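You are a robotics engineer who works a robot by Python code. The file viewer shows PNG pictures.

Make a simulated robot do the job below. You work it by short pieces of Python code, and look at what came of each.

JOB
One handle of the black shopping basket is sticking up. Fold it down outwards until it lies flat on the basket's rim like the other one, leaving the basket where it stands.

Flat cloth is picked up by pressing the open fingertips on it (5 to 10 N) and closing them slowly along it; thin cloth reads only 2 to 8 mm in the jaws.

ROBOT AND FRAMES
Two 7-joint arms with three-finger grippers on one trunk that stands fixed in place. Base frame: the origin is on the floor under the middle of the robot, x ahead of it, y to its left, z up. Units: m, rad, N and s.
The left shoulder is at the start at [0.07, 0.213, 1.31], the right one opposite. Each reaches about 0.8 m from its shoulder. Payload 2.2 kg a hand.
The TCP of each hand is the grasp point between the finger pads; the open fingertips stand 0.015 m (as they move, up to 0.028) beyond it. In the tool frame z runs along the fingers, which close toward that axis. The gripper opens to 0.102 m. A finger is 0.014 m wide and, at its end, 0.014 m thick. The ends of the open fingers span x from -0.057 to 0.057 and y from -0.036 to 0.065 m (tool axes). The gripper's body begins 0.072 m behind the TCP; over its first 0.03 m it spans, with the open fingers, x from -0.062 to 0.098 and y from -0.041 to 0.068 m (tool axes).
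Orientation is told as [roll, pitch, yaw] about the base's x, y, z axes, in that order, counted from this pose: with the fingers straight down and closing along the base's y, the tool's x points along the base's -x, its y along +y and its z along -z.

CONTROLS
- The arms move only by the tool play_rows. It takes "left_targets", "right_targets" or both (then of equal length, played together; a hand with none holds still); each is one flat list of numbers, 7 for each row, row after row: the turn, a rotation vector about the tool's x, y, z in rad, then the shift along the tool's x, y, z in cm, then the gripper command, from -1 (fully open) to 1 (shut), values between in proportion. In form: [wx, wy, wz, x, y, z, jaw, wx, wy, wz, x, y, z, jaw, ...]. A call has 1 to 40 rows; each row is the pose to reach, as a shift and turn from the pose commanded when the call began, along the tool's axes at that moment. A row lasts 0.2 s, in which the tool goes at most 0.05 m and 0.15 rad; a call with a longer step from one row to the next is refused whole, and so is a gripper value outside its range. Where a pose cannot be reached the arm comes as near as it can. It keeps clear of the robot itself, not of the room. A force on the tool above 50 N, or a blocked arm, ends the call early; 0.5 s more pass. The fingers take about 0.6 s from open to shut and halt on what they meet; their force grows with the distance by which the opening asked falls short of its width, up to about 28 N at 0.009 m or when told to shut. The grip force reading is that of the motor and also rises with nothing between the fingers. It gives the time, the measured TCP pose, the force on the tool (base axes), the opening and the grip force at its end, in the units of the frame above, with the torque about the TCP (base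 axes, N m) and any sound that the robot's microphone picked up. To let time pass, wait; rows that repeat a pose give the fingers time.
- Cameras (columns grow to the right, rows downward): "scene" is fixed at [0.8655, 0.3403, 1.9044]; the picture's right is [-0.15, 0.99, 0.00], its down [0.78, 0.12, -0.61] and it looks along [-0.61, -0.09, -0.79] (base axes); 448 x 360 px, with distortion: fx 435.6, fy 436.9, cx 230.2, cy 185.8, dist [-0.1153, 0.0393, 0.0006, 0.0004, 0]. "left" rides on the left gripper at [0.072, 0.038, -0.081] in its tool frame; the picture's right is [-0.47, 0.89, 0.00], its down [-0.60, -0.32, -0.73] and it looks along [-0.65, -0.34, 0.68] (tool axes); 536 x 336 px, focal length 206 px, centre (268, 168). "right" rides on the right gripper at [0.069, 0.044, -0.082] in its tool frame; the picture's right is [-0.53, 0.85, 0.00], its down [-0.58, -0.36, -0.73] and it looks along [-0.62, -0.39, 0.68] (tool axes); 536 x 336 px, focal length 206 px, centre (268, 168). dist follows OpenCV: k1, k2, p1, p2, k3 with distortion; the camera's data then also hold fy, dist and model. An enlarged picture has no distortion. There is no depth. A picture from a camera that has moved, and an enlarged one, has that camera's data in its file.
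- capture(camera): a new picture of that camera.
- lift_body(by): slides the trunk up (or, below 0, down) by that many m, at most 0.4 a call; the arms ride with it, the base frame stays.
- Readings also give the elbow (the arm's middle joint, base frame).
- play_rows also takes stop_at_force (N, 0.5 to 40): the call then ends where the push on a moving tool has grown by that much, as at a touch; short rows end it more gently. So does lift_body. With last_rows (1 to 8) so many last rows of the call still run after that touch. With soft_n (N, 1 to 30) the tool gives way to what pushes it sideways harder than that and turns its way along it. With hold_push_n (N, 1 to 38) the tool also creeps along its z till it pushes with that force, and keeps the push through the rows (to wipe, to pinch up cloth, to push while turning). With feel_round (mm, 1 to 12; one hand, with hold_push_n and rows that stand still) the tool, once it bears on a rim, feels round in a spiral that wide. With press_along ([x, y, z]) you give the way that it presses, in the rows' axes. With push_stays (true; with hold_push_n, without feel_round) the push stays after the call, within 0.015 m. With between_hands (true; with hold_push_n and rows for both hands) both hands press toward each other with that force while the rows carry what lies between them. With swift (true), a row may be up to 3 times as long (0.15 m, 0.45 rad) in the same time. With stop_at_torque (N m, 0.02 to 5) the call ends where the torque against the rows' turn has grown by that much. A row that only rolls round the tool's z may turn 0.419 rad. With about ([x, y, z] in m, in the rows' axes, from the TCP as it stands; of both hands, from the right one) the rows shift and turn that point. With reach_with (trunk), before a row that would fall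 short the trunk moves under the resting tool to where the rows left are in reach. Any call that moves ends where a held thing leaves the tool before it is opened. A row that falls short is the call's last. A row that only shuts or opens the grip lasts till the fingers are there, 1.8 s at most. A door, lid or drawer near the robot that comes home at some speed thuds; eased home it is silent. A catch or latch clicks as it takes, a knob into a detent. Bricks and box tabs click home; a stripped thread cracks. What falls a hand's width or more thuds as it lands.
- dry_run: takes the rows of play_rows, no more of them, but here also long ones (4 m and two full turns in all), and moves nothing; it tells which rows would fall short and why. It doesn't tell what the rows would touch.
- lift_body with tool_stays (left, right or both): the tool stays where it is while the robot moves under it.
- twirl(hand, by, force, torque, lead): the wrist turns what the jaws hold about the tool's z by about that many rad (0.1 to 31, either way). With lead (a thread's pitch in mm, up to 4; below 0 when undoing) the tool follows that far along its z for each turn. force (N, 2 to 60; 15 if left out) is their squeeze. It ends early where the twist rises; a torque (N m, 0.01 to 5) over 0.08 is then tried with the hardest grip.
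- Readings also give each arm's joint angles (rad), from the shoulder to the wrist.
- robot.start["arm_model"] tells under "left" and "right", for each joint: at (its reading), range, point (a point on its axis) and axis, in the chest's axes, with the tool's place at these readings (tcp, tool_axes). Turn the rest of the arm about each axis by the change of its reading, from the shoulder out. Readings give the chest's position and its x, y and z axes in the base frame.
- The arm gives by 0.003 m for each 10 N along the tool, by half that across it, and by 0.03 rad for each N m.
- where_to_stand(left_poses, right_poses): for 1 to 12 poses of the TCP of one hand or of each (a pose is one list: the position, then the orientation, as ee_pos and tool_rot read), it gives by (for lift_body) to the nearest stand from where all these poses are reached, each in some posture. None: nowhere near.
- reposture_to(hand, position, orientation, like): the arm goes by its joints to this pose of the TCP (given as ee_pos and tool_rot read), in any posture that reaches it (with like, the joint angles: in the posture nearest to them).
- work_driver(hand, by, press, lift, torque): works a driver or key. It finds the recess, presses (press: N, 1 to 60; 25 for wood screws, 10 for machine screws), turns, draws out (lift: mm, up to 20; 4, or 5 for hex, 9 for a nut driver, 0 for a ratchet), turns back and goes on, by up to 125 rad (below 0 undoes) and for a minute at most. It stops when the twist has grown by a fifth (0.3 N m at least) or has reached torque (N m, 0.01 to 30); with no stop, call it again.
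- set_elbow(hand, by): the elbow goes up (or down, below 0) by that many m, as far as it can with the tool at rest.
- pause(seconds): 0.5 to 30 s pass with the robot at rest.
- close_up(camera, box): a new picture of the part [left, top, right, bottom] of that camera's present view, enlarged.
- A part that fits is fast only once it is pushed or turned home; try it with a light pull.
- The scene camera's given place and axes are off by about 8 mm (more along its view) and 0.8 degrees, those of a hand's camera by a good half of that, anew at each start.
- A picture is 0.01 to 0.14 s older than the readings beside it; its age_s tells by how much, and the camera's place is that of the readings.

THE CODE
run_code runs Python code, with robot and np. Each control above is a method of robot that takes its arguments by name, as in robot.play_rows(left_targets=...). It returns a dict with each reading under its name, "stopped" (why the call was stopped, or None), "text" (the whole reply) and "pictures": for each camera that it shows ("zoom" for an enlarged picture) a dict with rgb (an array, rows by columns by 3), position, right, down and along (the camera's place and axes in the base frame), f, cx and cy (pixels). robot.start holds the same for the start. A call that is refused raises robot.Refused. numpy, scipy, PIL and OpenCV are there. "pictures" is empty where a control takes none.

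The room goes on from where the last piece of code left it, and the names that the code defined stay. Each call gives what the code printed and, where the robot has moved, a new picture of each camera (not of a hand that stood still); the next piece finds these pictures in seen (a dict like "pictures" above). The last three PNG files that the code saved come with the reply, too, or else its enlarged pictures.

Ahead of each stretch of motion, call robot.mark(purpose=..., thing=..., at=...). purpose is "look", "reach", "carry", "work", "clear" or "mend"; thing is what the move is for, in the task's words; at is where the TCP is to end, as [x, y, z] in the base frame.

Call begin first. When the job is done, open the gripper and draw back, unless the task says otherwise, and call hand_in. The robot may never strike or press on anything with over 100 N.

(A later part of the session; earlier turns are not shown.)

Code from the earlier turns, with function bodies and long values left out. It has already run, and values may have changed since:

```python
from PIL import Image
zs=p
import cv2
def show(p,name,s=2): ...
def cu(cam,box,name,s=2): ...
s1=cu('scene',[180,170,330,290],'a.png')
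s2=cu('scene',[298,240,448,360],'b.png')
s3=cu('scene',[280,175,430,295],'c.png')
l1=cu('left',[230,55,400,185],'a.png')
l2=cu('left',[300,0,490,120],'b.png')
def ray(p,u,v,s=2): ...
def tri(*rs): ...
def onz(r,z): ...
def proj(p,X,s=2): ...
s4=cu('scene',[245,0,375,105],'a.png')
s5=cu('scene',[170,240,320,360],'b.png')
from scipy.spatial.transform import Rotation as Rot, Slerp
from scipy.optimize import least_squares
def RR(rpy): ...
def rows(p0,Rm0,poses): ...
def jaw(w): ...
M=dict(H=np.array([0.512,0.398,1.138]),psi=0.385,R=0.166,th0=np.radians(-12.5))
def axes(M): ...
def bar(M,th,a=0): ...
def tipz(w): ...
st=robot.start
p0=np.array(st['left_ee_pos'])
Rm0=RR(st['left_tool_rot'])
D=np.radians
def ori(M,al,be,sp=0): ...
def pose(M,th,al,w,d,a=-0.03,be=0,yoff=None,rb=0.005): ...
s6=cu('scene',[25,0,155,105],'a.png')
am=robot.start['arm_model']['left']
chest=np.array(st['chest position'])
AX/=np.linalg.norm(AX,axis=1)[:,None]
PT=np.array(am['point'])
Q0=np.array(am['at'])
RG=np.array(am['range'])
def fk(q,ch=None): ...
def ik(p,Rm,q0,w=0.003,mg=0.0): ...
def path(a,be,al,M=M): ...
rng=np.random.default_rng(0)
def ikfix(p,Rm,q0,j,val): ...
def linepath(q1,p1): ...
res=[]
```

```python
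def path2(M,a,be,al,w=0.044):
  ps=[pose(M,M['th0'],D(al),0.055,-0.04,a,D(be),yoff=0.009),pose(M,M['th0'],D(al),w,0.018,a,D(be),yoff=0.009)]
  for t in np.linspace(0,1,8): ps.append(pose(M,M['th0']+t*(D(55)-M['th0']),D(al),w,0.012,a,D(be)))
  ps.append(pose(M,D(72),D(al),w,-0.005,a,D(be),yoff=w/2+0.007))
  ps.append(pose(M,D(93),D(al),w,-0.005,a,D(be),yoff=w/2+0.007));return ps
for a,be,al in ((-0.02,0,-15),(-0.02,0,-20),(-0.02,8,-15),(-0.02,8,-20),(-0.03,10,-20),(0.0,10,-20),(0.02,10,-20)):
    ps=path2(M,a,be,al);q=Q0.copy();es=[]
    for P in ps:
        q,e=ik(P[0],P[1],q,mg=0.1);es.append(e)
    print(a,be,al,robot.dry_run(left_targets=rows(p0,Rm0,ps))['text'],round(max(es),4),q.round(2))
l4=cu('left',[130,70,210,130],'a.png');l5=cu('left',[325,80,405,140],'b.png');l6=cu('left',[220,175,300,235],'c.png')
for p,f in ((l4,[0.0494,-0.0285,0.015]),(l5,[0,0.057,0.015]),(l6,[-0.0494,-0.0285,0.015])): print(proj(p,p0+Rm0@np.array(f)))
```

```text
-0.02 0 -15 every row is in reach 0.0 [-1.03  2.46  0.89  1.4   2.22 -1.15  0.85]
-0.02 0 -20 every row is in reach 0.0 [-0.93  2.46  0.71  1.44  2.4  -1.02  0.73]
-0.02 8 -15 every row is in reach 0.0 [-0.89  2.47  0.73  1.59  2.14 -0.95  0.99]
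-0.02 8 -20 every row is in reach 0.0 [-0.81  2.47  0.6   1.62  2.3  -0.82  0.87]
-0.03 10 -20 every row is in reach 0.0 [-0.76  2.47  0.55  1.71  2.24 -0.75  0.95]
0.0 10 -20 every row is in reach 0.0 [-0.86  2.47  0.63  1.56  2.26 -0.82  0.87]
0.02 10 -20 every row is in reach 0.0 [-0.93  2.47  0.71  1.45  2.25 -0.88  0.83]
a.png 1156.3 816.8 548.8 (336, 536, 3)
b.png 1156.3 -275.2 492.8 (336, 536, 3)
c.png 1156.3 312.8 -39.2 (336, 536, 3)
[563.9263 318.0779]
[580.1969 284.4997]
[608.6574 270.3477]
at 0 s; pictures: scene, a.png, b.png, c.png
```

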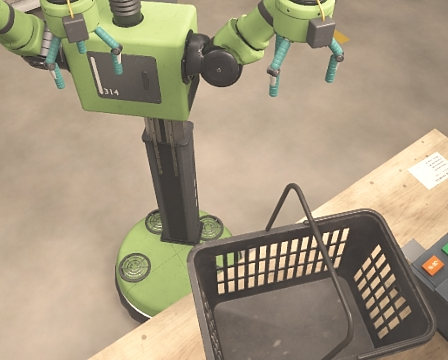

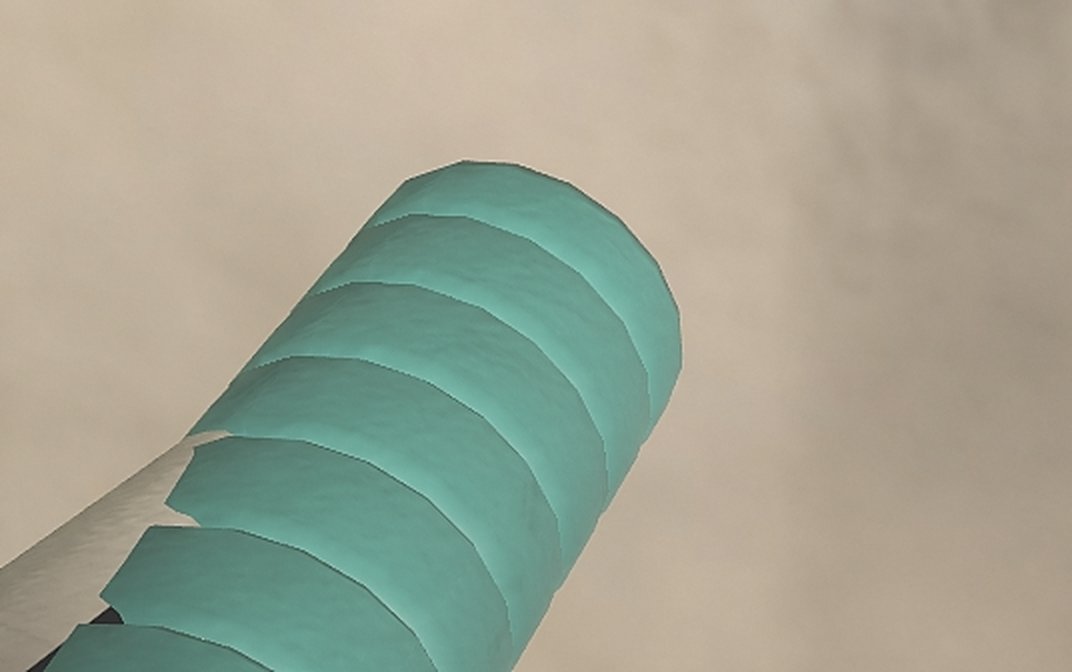

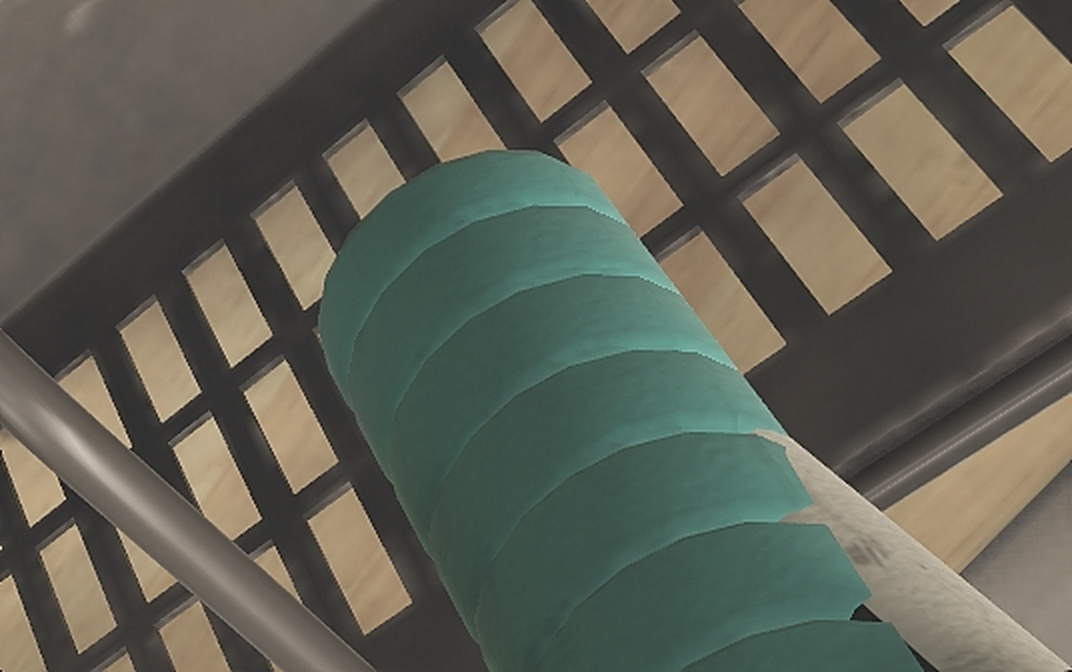

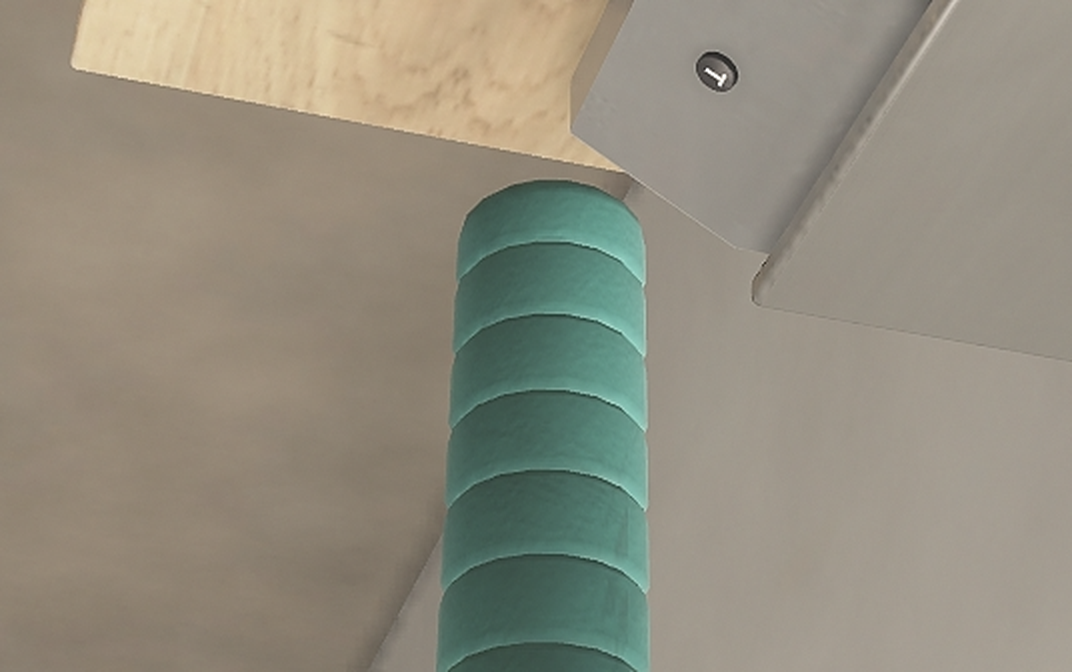

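```python
pr0=np.array(st['right_ee_pos']);Rr0=RR(st['right_tool_rot'])
def corr(p,d):
    B=np.array([p['right'],p['down'],p['along']]).T
    B2=B@Rot.from_rotvec(d[3:]).as_matrix()
    q=dict(p);q['position']=p['position']+B@d[:3];q['right'],q['down'],q['along']=B2.T;return q
FA,FB,FC=np.array([0,0.057,0.015]),np.array([0.0494,-0.0285,0.015]),np.array([-0.0494,-0.0285,0.015])
def unpack(x):
    return dict(H=x[12:15],psi=x[15],R=x[16],th0=x[17],W=x[18],h=x[19],S=x[20],ds=x[:6],dl=x[6:12],tp=x[21:].reshape(-1,3))
def P3(m,n):
    ax,out,up=axes(m)
    if not isinstance(n,str): return n
    if n[0]=='t': return m['tp'][int(n[1:])]
    sg=-1 if n[-1]=='n' else 1
    return {'uh':m['H']+sg*m['W']*ax,'fh':m['H']+sg*m['W']*ax-m['h']*out,'us':bar(m,m['th0'],sg*m['S']),'fs':m['H']+sg*m['S']*ax-(m['h']+m['R'])*out}[n[:2]]
OBS=[(s4,'ds',p0+Rm0@FA,562,553),(s4,'ds',p0+Rm0@FC,196,647),(s6,'ds',pr0+Rr0@FC,272,591),(s6,'ds',pr0+Rr0@FA,652,505),(s6,'ds',pr0+Rr0@FB,410,364),
(l4,'dl',p0+Rm0@FB,535,281),(l5,'dl',p0+Rm0@FA,467,267),(l6,'dl',p0+Rm0@FC,552,241),
(s1,'ds','uhn',521,352),(l1,'dl','uhn',379,105),(s1,'ds','fhn',745,311),(l2,'dl','fhn',100,217),(s2,'ds','fhf',361,686),
(s2,'ds','fsf',697,275),(l2,'dl','fsf',890,222),(s3,'ds','fsn',685,414),(s1,'ds','usn',785,304),(l1,'dl','usn',715,452),(s2,'ds','usf',200,189),
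(s2,'ds','t0',664,420),(l2,'dl','t0',802,277)]
x0=np.r_[np.zeros(12),M['H'],M['psi'],M['R'],M['th0'],0.144,0.082,0.048,0.496,0.6437,1.0946]
def fit(x0):
    def f(x):
        m=unpack(x);r=[]
        for p,k,n,u,v in OBS:
            c=corr(p,m[k]);X=P3(m,n);dz=(X-c['position'])@c['along']
            r+=list((proj(c,X)-[u,v])/2/p['f']*dz/0.001)
        return np.r_[r,x[:3]/0.006,x[3:6]/0.009,x[6:9]/0.004,x[9:12]/0.006]
    r=least_squares(f,x0);print(r.fun.round(1));print('sd',np.sqrt(np.diag(np.linalg.inv(r.jac.T@r.jac)))[12:21]);return r.x
x1=fit(x0);M=unpack(x1);print(M,np.degrees(M['th0']))
for uv in ((120,190),(217,710),(163,190),(265,710)):
    X=onz(ray(corr(s5,M['ds']),*uv),M['H'][2]-0.005);print(uv,np.array([(X-M['H'])@e for e in axes(M)]))
```

```text
[-0.2 -0.3  0.5 -0.5  0.4 -0.3 -0.6  0.4  0.1  0.7 -0.4  0.6  0.1 -0.
  0.3 -0.4  0.2  0.  -0.3 -0.3  0.  -1.1 -0.4  1.3 -0.2 -0.4  0.5  0.5
  0.9 -0.1 -0.1  0.2 -0.2  1.2 -0.2 -0.9 -0.3 -0.4 -0.2  0.1  0.2 -0.
  0.3  0.5  1.4 -0.3  1.5 -0.5  0.4  0.6 -0.9  0.3  2.1  0.1]
sd [0.0013 0.0013 0.0025 0.004  0.0013 0.0069 0.0008 0.001  0.0005]
{'H': array([0.5129, 0.4102, 1.1404]), 'psi': np.float64(0.3816576128581844), 'R': np.float64(0.16347814086039597), 'th0': np.float64(-0.20784186207530336), 'W': np.float64(0.1429423835845018), 'h': np.float64(0.08149008120291583), 'S': np.float64(0.046941968476892935), 'ds': array([ 0.0016,  0.0027,  0.0085, -0.0026,  0.0138, -0.0046]), 'dl': array([ 0.0018,  0.0023, -0.0036,  0.0016,  0.0128,  0.0005]), 'tp': array([[0.4979, 0.6549, 1.0972]])} -11.908461503055047
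(120, 190) [-0.0861  0.1734 -0.005 ]
(217, 710) [ 0.0828  0.1748 -0.005 ]
(163, 190) [-0.0829  0.1596 -0.005 ]
(265, 710) [ 0.0859  0.1612 -0.005 ]
at 0 s; pictures: none, as the robot has not moved
```

```python
AL,BE,A,W=D(-17),D(5),-0.015,0.044
cur=[p0,Rm0,-1.0]
def play(ps,**k):
    global cur
    r=robot.play_rows(left_targets=rows(cur[0],cur[1],ps),**k)
    cur=list(ps[-1]) if not r['stopped'] else [np.array(r['left_ee_pos']),RR(r['left_tool_rot']),ps[-1][2]]
    print('\n'.join(l for l in r['text'].split('\n') if not l.startswith('right')));return r
def ease(n): t=np.arange(1,n+1)/n;return t*t*(3-2*t)
P=pose(M,M['th0'],AL,W,-0.03,A,BE,yoff=0.007)
ctrl=P[0]-0.05*P[1][:,2]
sl=Slerp([0,1],Rot.from_matrix([Rm0,P[1]]))
ps=[((1-t)**2*p0+2*t*(1-t)*ctrl+t*t*P[0],sl(t).as_matrix(),-1+t*(P[2]+1)) for t in ease(12)]
print(P[0])
robot.mark(purpose='reach',thing='upright handle of the black shopping basket',at=[float(v) for v in P[0]])
r=play(ps)
```

```text
[0.478  0.4434 1.3572]
time_s: 3.0
left_ee_pos: [0.478, 0.4451, 1.3573]
left_tool_rot: [-0.296, -0.085, 0.409]
left_ft_force: [0.2, -1.0, -0.3]
left_moment: [-0.01, -0.01, 0.02]
left_grip_width: 0.0428
left_grasp_force: 0.1
left_joint angles: [-0.401, 2.283, 0.393, 1.08, 2.461, -1.609, 0.288]
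left_elbow: [0.1767, 0.4337, 1.4903]
left joints allow a turn about the tool's z of: [3.491, -2.793]
trunk travel left (down, up): [-0.848, 0.092]
chest position: [0.0006, -0.0003, 1.3093]
chest axes: [[1.0, 0.0, 0.0001], [0.0, 1.0, 0.0], [-0.0001, 0.0, 1.0]]
at 3 s; pictures: scene, left
```

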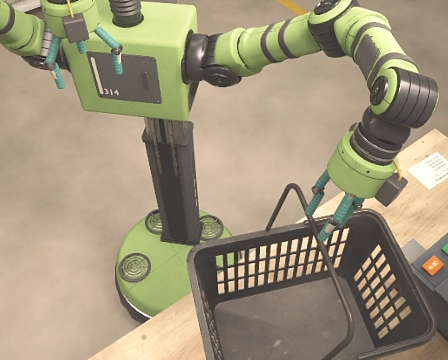

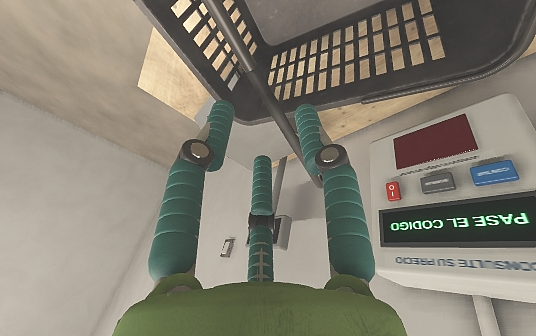

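```python
def fingers(r):
    p=np.array(r['left_ee_pos']);Rm=RR(r['left_tool_rot']);w=r['left_grip_width'];rr=w/2+0.007
    return [p+Rm@np.array([rr*np.cos(t),rr*np.sin(t),tipz(w)]) for t in D([90,-30,210])]
def over(cam,box,name,th,r):
    p=robot.close_up(camera=cam,box=box)['pictures']['zoom'];c=corr(p,M['ds' if cam=='scene' else 'dl'])
    im=cv2.resize(p['rgb'],None,fx=2,fy=2,interpolation=cv2.INTER_LANCZOS4)
    im=(255*(im/255.)**0.75).astype(np.uint8)
    for Xs,col in (([bar(M,th,a) for a in (-M['S'],0,M['S'],0.1)]+[P3(M,n) for n in ('uhn','uhf','fhn','fhf','fsn','fsf')],(255,0,0)),(fingers(r),(255,255,0))):
        for X in Xs:
            u=proj(c,X)
            if np.abs(u).max()<5000: cv2.circle(im,tuple(int(round(v)) for v in u),3,col,-1)
    Image.fromarray(im).save(name);return p
rA=r
l7=over('left',[170,0,430,170],'a.png',M['th0'],r)
s7=over('scene',[255,165,405,285],'b.png',M['th0'],r)
```

```text
at 3 s; pictures: a.png, b.png
```

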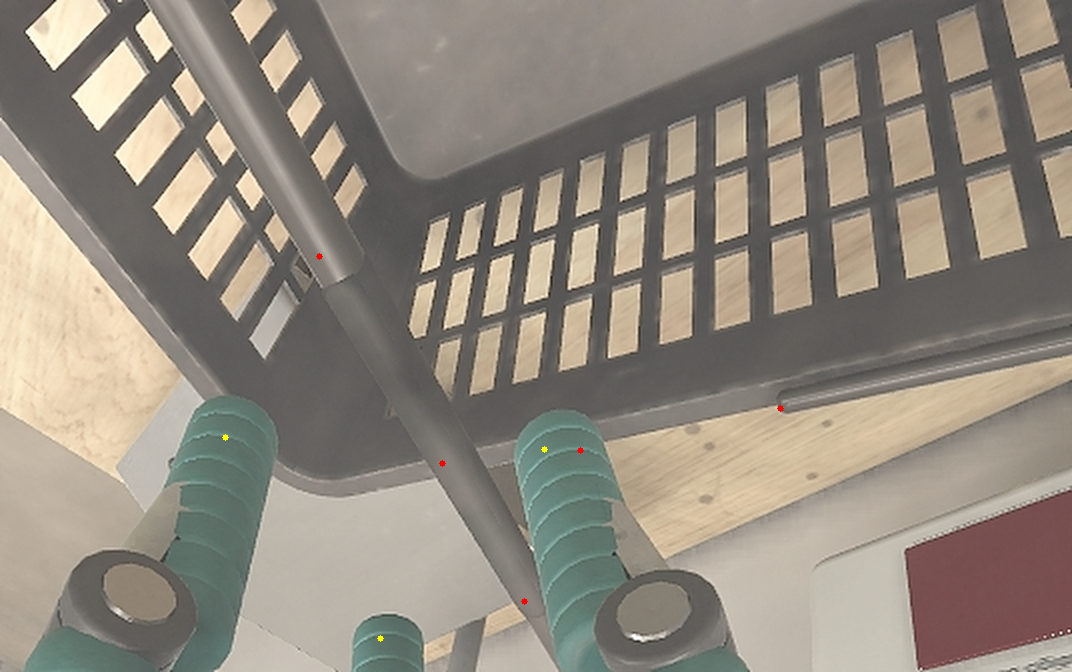

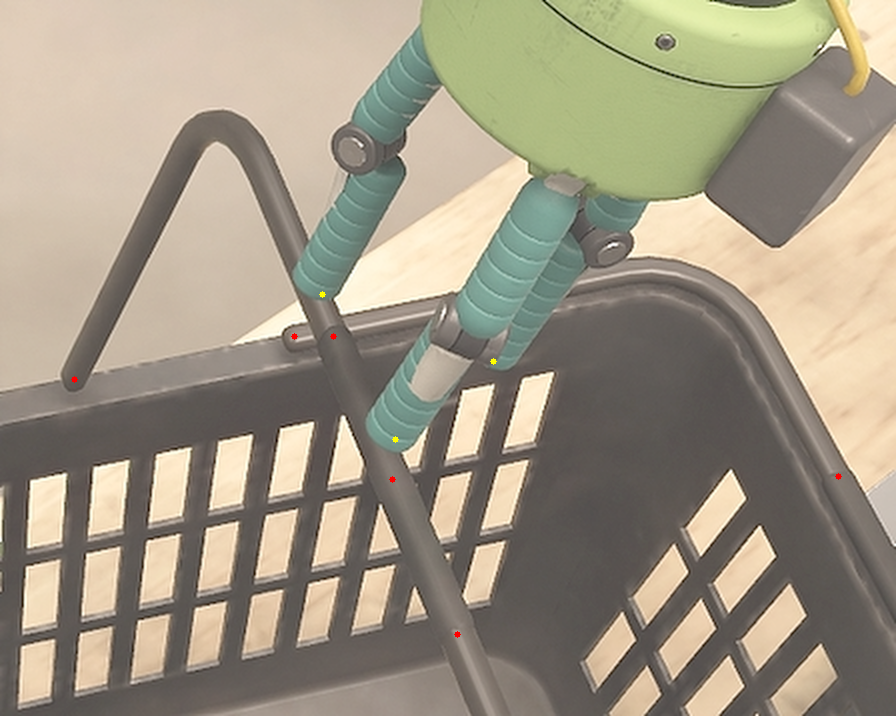

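```python
F=fingers(rA)
OBS+=[(l7,'dl','usn',343,280),(l7,'dl','usf',535,609),(l7,'dl','fhf',786,399),(l7,'dl',F[0],557,446),(l7,'dl',F[1],233,437),(l7,'dl',F[2],388,637),(s7,'ds',F[1],314,286),(s7,'ds',F[2],388,437)]
x2=fit(x1);M=unpack(x2);print({k:M[k] for k in ('H','psi','R','th0')})
assert np.linalg.norm(bar(M,M['th0'])-bar(unpack(x1),unpack(x1)['th0']))<0.006
W=0.043
def PP(th,d,y): 
    p,Rm,_=pose(M,th,AL,W,d,A,BE,yoff=y);return (p,Rm,cur[2])
yc=W/2-0.005
ps=[PP(M['th0'],d,0.007) for d in (-0.024,-0.012,0.002,0.012)]
ps+=[PP(M['th0'],0.017,0.011),PP(M['th0']+D(0.5),0.018,yc)]
for th in (-8,-3,3,9,15,21,27,33,38,42,45): ps.append(PP(D(th),0.018-0.003*max(th,0)/45,yc))
print(robot.dry_run(left_targets=rows(cur[0],cur[1],ps))['text'])
robot.mark(purpose='work',thing='upright handle of the black shopping basket',at=[float(v) for v in ps[-1][0]])
r=play(ps)
l8=over('left',[170,30,430,200],'a.png',D(45),r)
s8=over('scene',[180,180,400,360],'b.png',D(45),r)
```

```text
[-1.4 -0.3 -0.4 -0.6  0.8 -0.9 -0.5 -0.1  0.4  0.1  0.8  0.8  0.9  0.2
  1.1 -0.6  0.1  0.9  0.5 -0.5 -0.2 -0.4  0.3  1.2 -0.1 -1.   0.6 -0.1
  0.8 -1.6 -0.  -0.1 -0.3  1.6  0.6 -0.7 -0.2  0.   0.1 -0.  -0.1  0.
 -1.4 -2.1 -0.4 -0.9 -1.1  3.4 -1.1  0.6 -0.1  0.1 -0.7  0.2  0.8  1.3
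  0.2 -0.4  0.4  0.3  0.9 -0.6  1.5 -0.6 -0.1  0.5 -1.  -0.2  3.3  0.3]
sd [0.0008 0.0009 0.0017 0.0031 0.0011 0.0063 0.0006 0.0009 0.0004]
{'H': array([0.5145, 0.4121, 1.1393]), 'psi': np.float64(0.3858969035418655), 'R': np.float64(0.1646753107059179), 'th0': np.float64(-0.20465657263714085)}
every row is in reach
time_s: 6.9
left_ee_pos: [0.5484, 0.2873, 1.2713]
left_tool_rot: [-0.294, -0.085, 0.409]
left_ft_force: [0.7, -0.1, -0.1]
left_moment: [-0.03, -0.01, 0.0]
left_grip_width: 0.0428
left_grasp_force: 0.2
left_joint angles: [-0.723, 2.37, 0.737, 1.381, 2.321, -1.276, 0.716]
left_elbow: [0.2372, 0.4093, 1.472]
left joints allow a turn about the tool's z of: [3.84, -2.443]
trunk travel left (down, up): [-0.848, 0.092]
chest position: [-0.0002, -0.0009, 1.3123]
chest axes: [[1.0, 0.0, -0.0001], [0.0, 1.0, 0.0], [0.0001, 0.0, 1.0]]
at 7 s; pictures: scene, left, a.png, b.png
```

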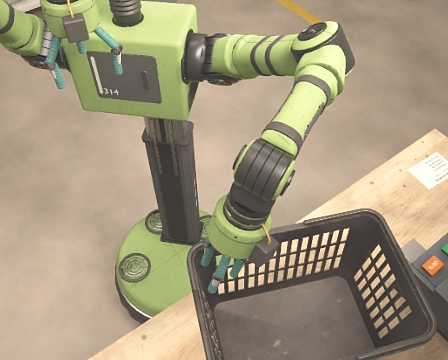

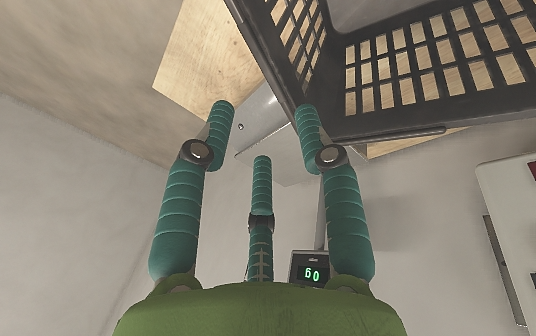

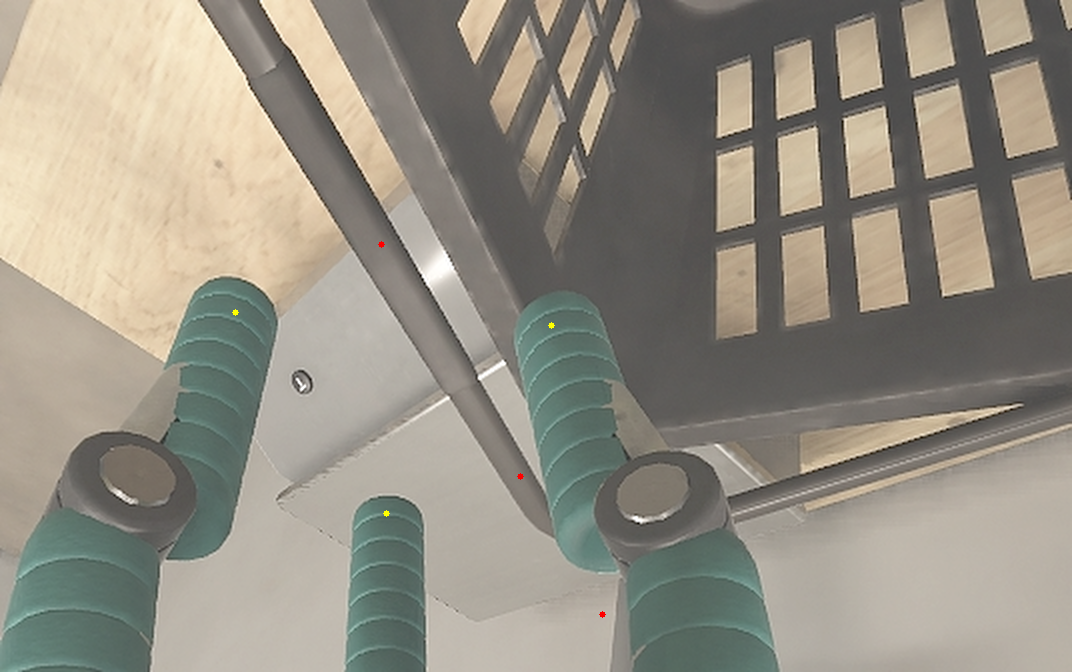

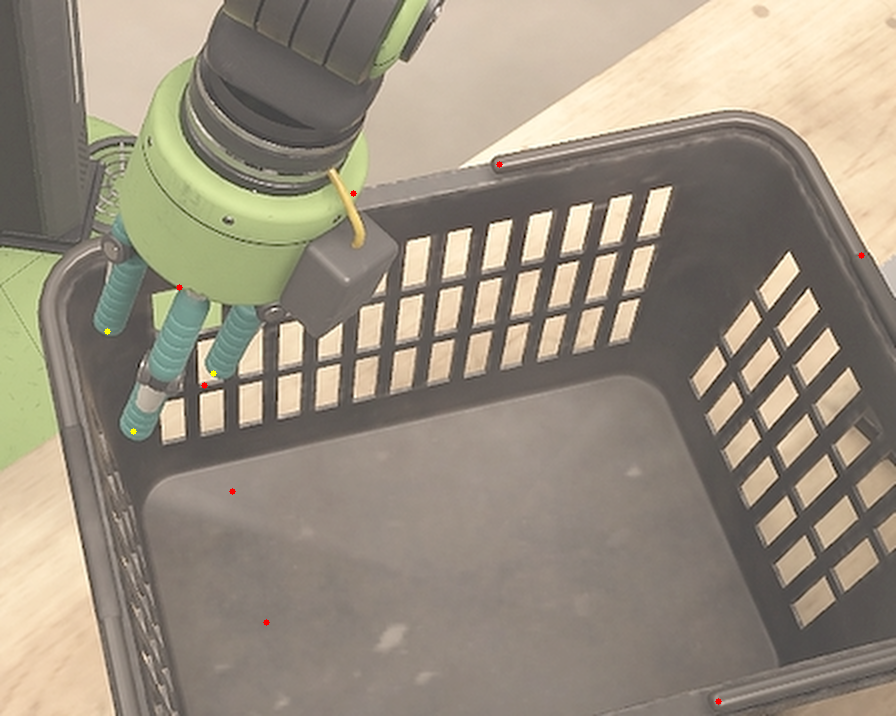

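```python
s9=cu('scene',[165,255,265,335],'a.png')
def loc(X): return np.array([(X-M['H'])@e for e in axes(M)])
c=corr(l8,M['dl'])
for uv,a in (((271,67),-M['S']),((461,385),M['S'])):
    o,d=ray(c,*uv)
    ths=D(np.arange(50,95,0.2));e=[np.linalg.norm(np.cross(bar(M,t,a)-o,d)) for t in ths]
    t=ths[np.argmin(e)];print(np.degrees(t),min(e),proj(corr(s9,M['ds']),bar(M,t,a)),proj(corr(s9,M['ds']),bar(M,D(90),a)))
l9=over('left',[170,0,430,170],'b.png',D(90),r)
```

```text
a.png 1907.7 291.8 -303.2 (358, 448, 3)
72.00000000000031 0.0007318099566850924 [324.556  188.6539] [296.6857 303.4924]
74.80000000000037 0.0032535620577646587 [410.5752 654.9583] [386.7442 737.8464]
at 7 s; pictures: a.png, b.png
```

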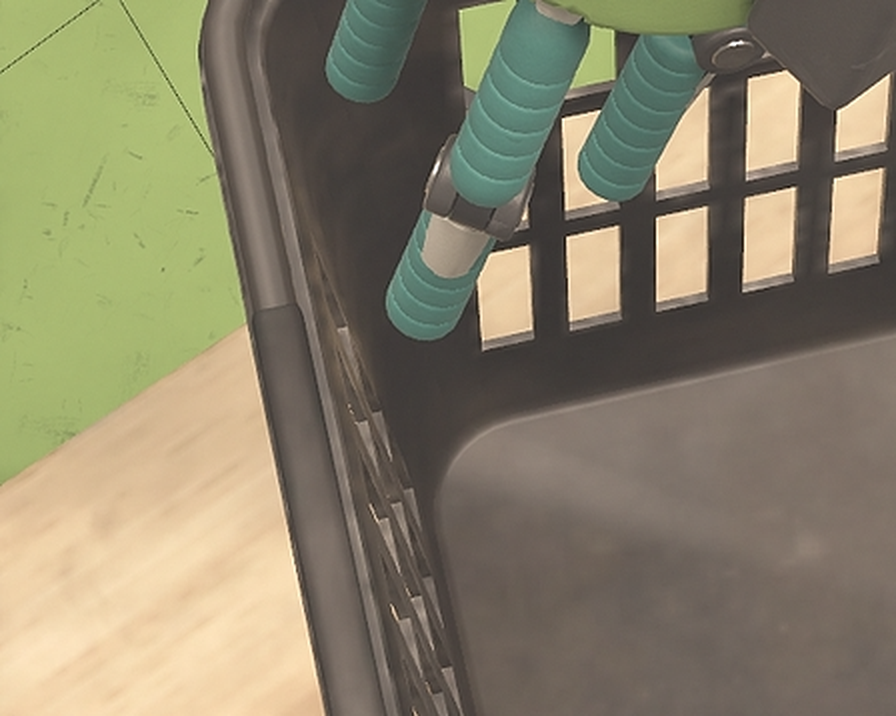

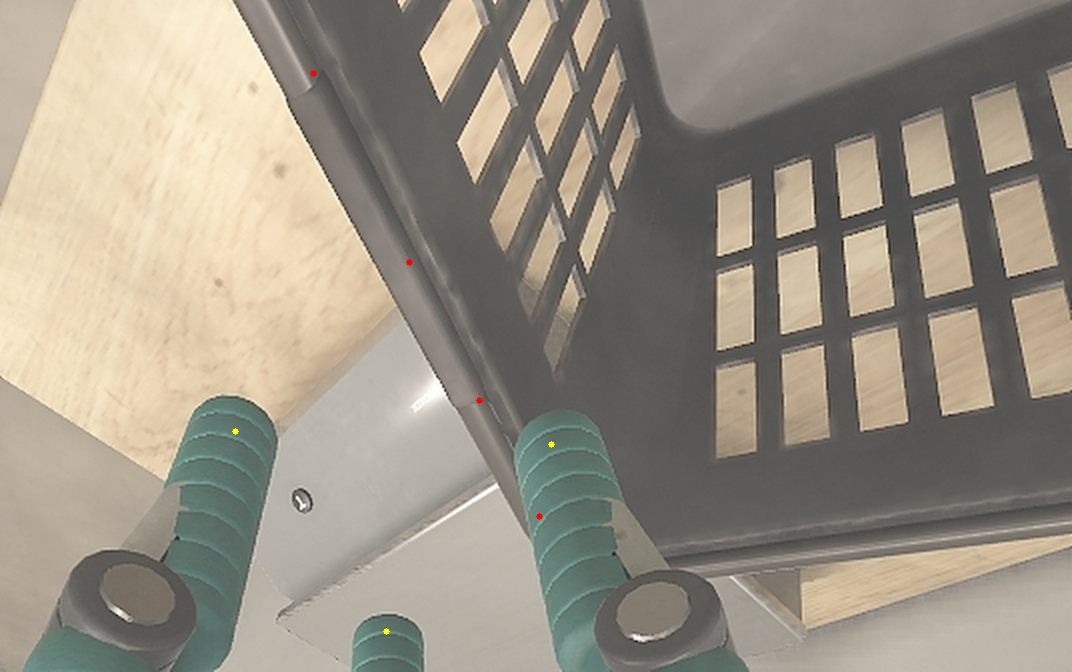

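```python
X,e=tri(ray(corr(s9,M['ds']),277,315),ray(corr(l9,M['dl']),305,90));print(X,e,loc(X),np.degrees(np.arctan2(loc(X)[2],loc(X)[1])))
print('other',tri(ray(corr(s2,M['ds']),697,275),ray(corr(l2,M['dl']),890,222)))
l10=cu('left',[315,105,475,175],'a.png')
l11=cu('left',[210,0,320,110],'b.png')
s10=cu('scene',[170,150,448,360],'c.png')
```

```text
[0.5362 0.2386 1.1392] [0.0006, 0.0006] [-0.0451  0.1688 -0.0001] -0.03488398756971687
other (array([0.466 , 0.6569, 1.1403]), [0.0001, 0.0001])
a.png 691.7 -157.4 261.8 (336, 536, 3)
b.png 630.7 277.2 513.2 (336, 536, 3)
c.png 675.8 95.2 67.0 (358, 448, 3)
at 7 s; pictures: a.png, b.png, c.png
```

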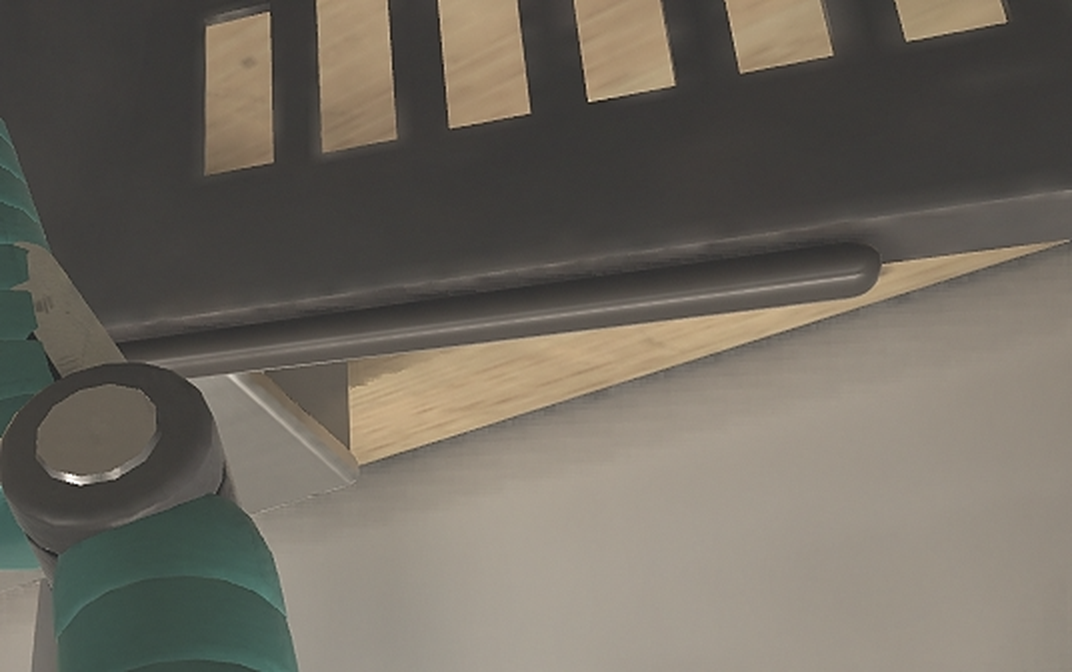

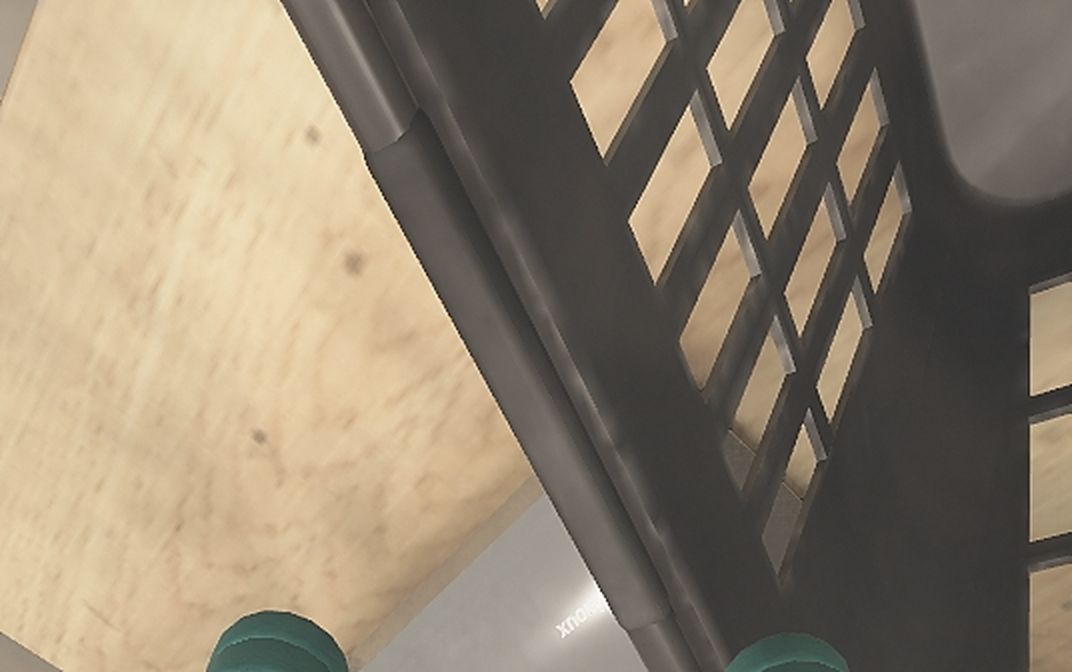

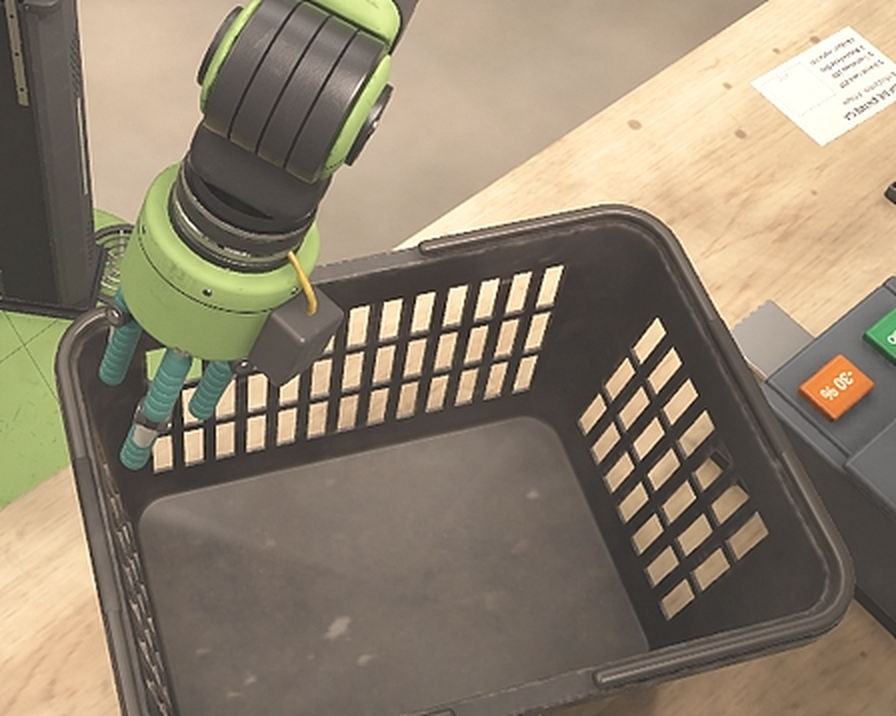

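```python
a0,Ra,j0=cur
goal=a0+np.array([-0.09,0.04,0.09])
ps=[(a0+t*(goal-a0),Ra,j0+t*(-1-j0)) for t in ease(7)]
ps=[(p,Rm,max(j,-1)) for p,Rm,j in ps]
t=robot.dry_run(left_targets=rows(cur[0],cur[1],ps))['text'];print(t);assert 'every row' in t
robot.mark(purpose='clear',thing='folded handle of the black shopping basket',at=[float(v) for v in goal])
r=play(ps)
s11=cu('scene',[170,150,448,360],'c.png')
a=cv2.cvtColor(zs['rgb'],cv2.COLOR_RGB2GRAY)[210:350,295:430].astype(np.float32);b=cv2.cvtColor(s11['rgb'],cv2.COLOR_RGB2GRAY)[210:350,295:430].astype(np.float32)
print('basket shift px',cv2.phaseCorrelate(a,b))
```

```text
every row is in reach
time_s: 9.2
left_ee_pos: [0.4588, 0.3299, 1.364]
left_tool_rot: [-0.297, -0.081, 0.41]
left_ft_force: [0.4, -0.2, -1.2]
left_moment: [0.02, 0.04, 0.03]
left_grip_width: 0.0998
left_grasp_force: 0.1
left_joint angles: [-0.37, 2.196, 0.705, 1.508, 2.311, -1.559, 0.763]
left_elbow: [0.1599, 0.447, 1.4842]
left joints allow a turn about the tool's z of: [3.84, -2.443]
trunk travel left (down, up): [-0.848, 0.092]
chest position: [-0.0001, -0.0009, 1.3123]
chest axes: [[1.0, 0.0, -0.0001], [0.0, 1.0, 0.0], [0.0001, 0.0, 1.0]]
c.png 675.8 95.2 67.0 (358, 448, 3)
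basket shift px ((0.5079287695462682, -0.029664288391629157), 0.9860693989467229)
at 9 s; pictures: scene, left, c.png
```

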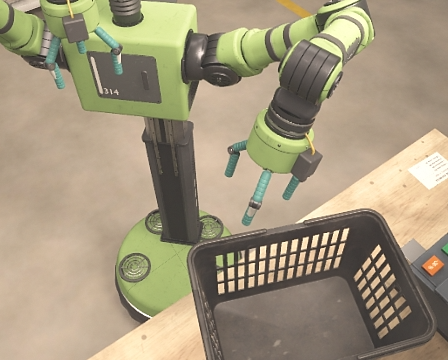

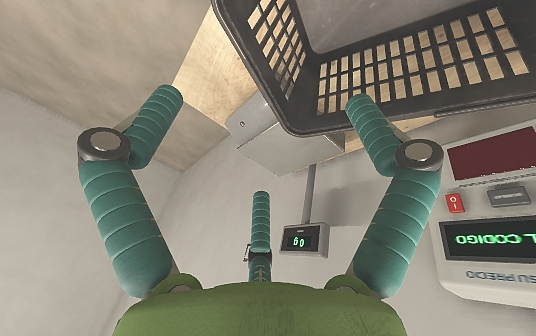

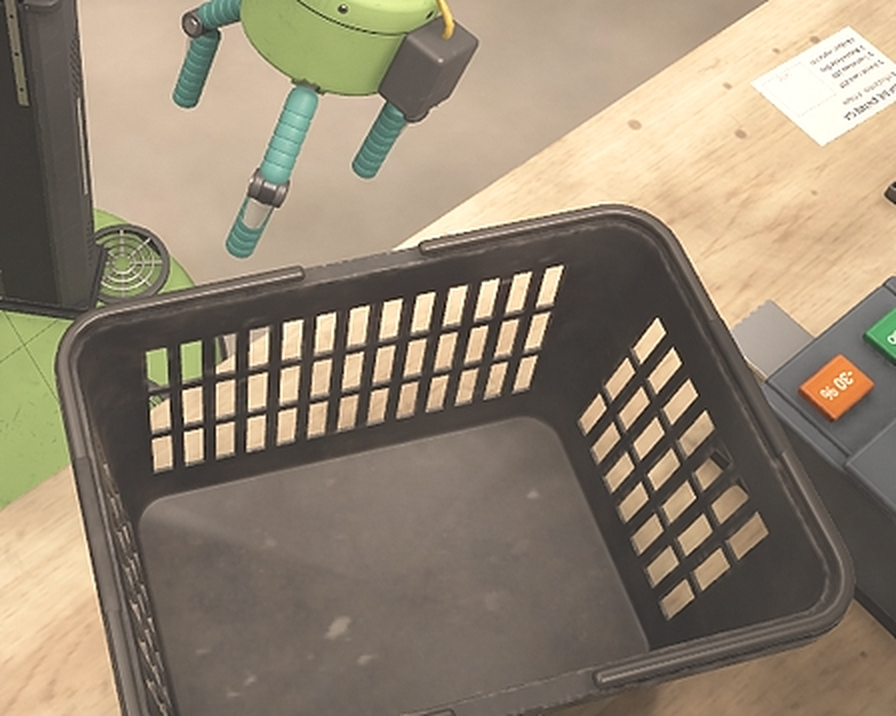

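Request:
hand_in()

```text
Handed in.
```

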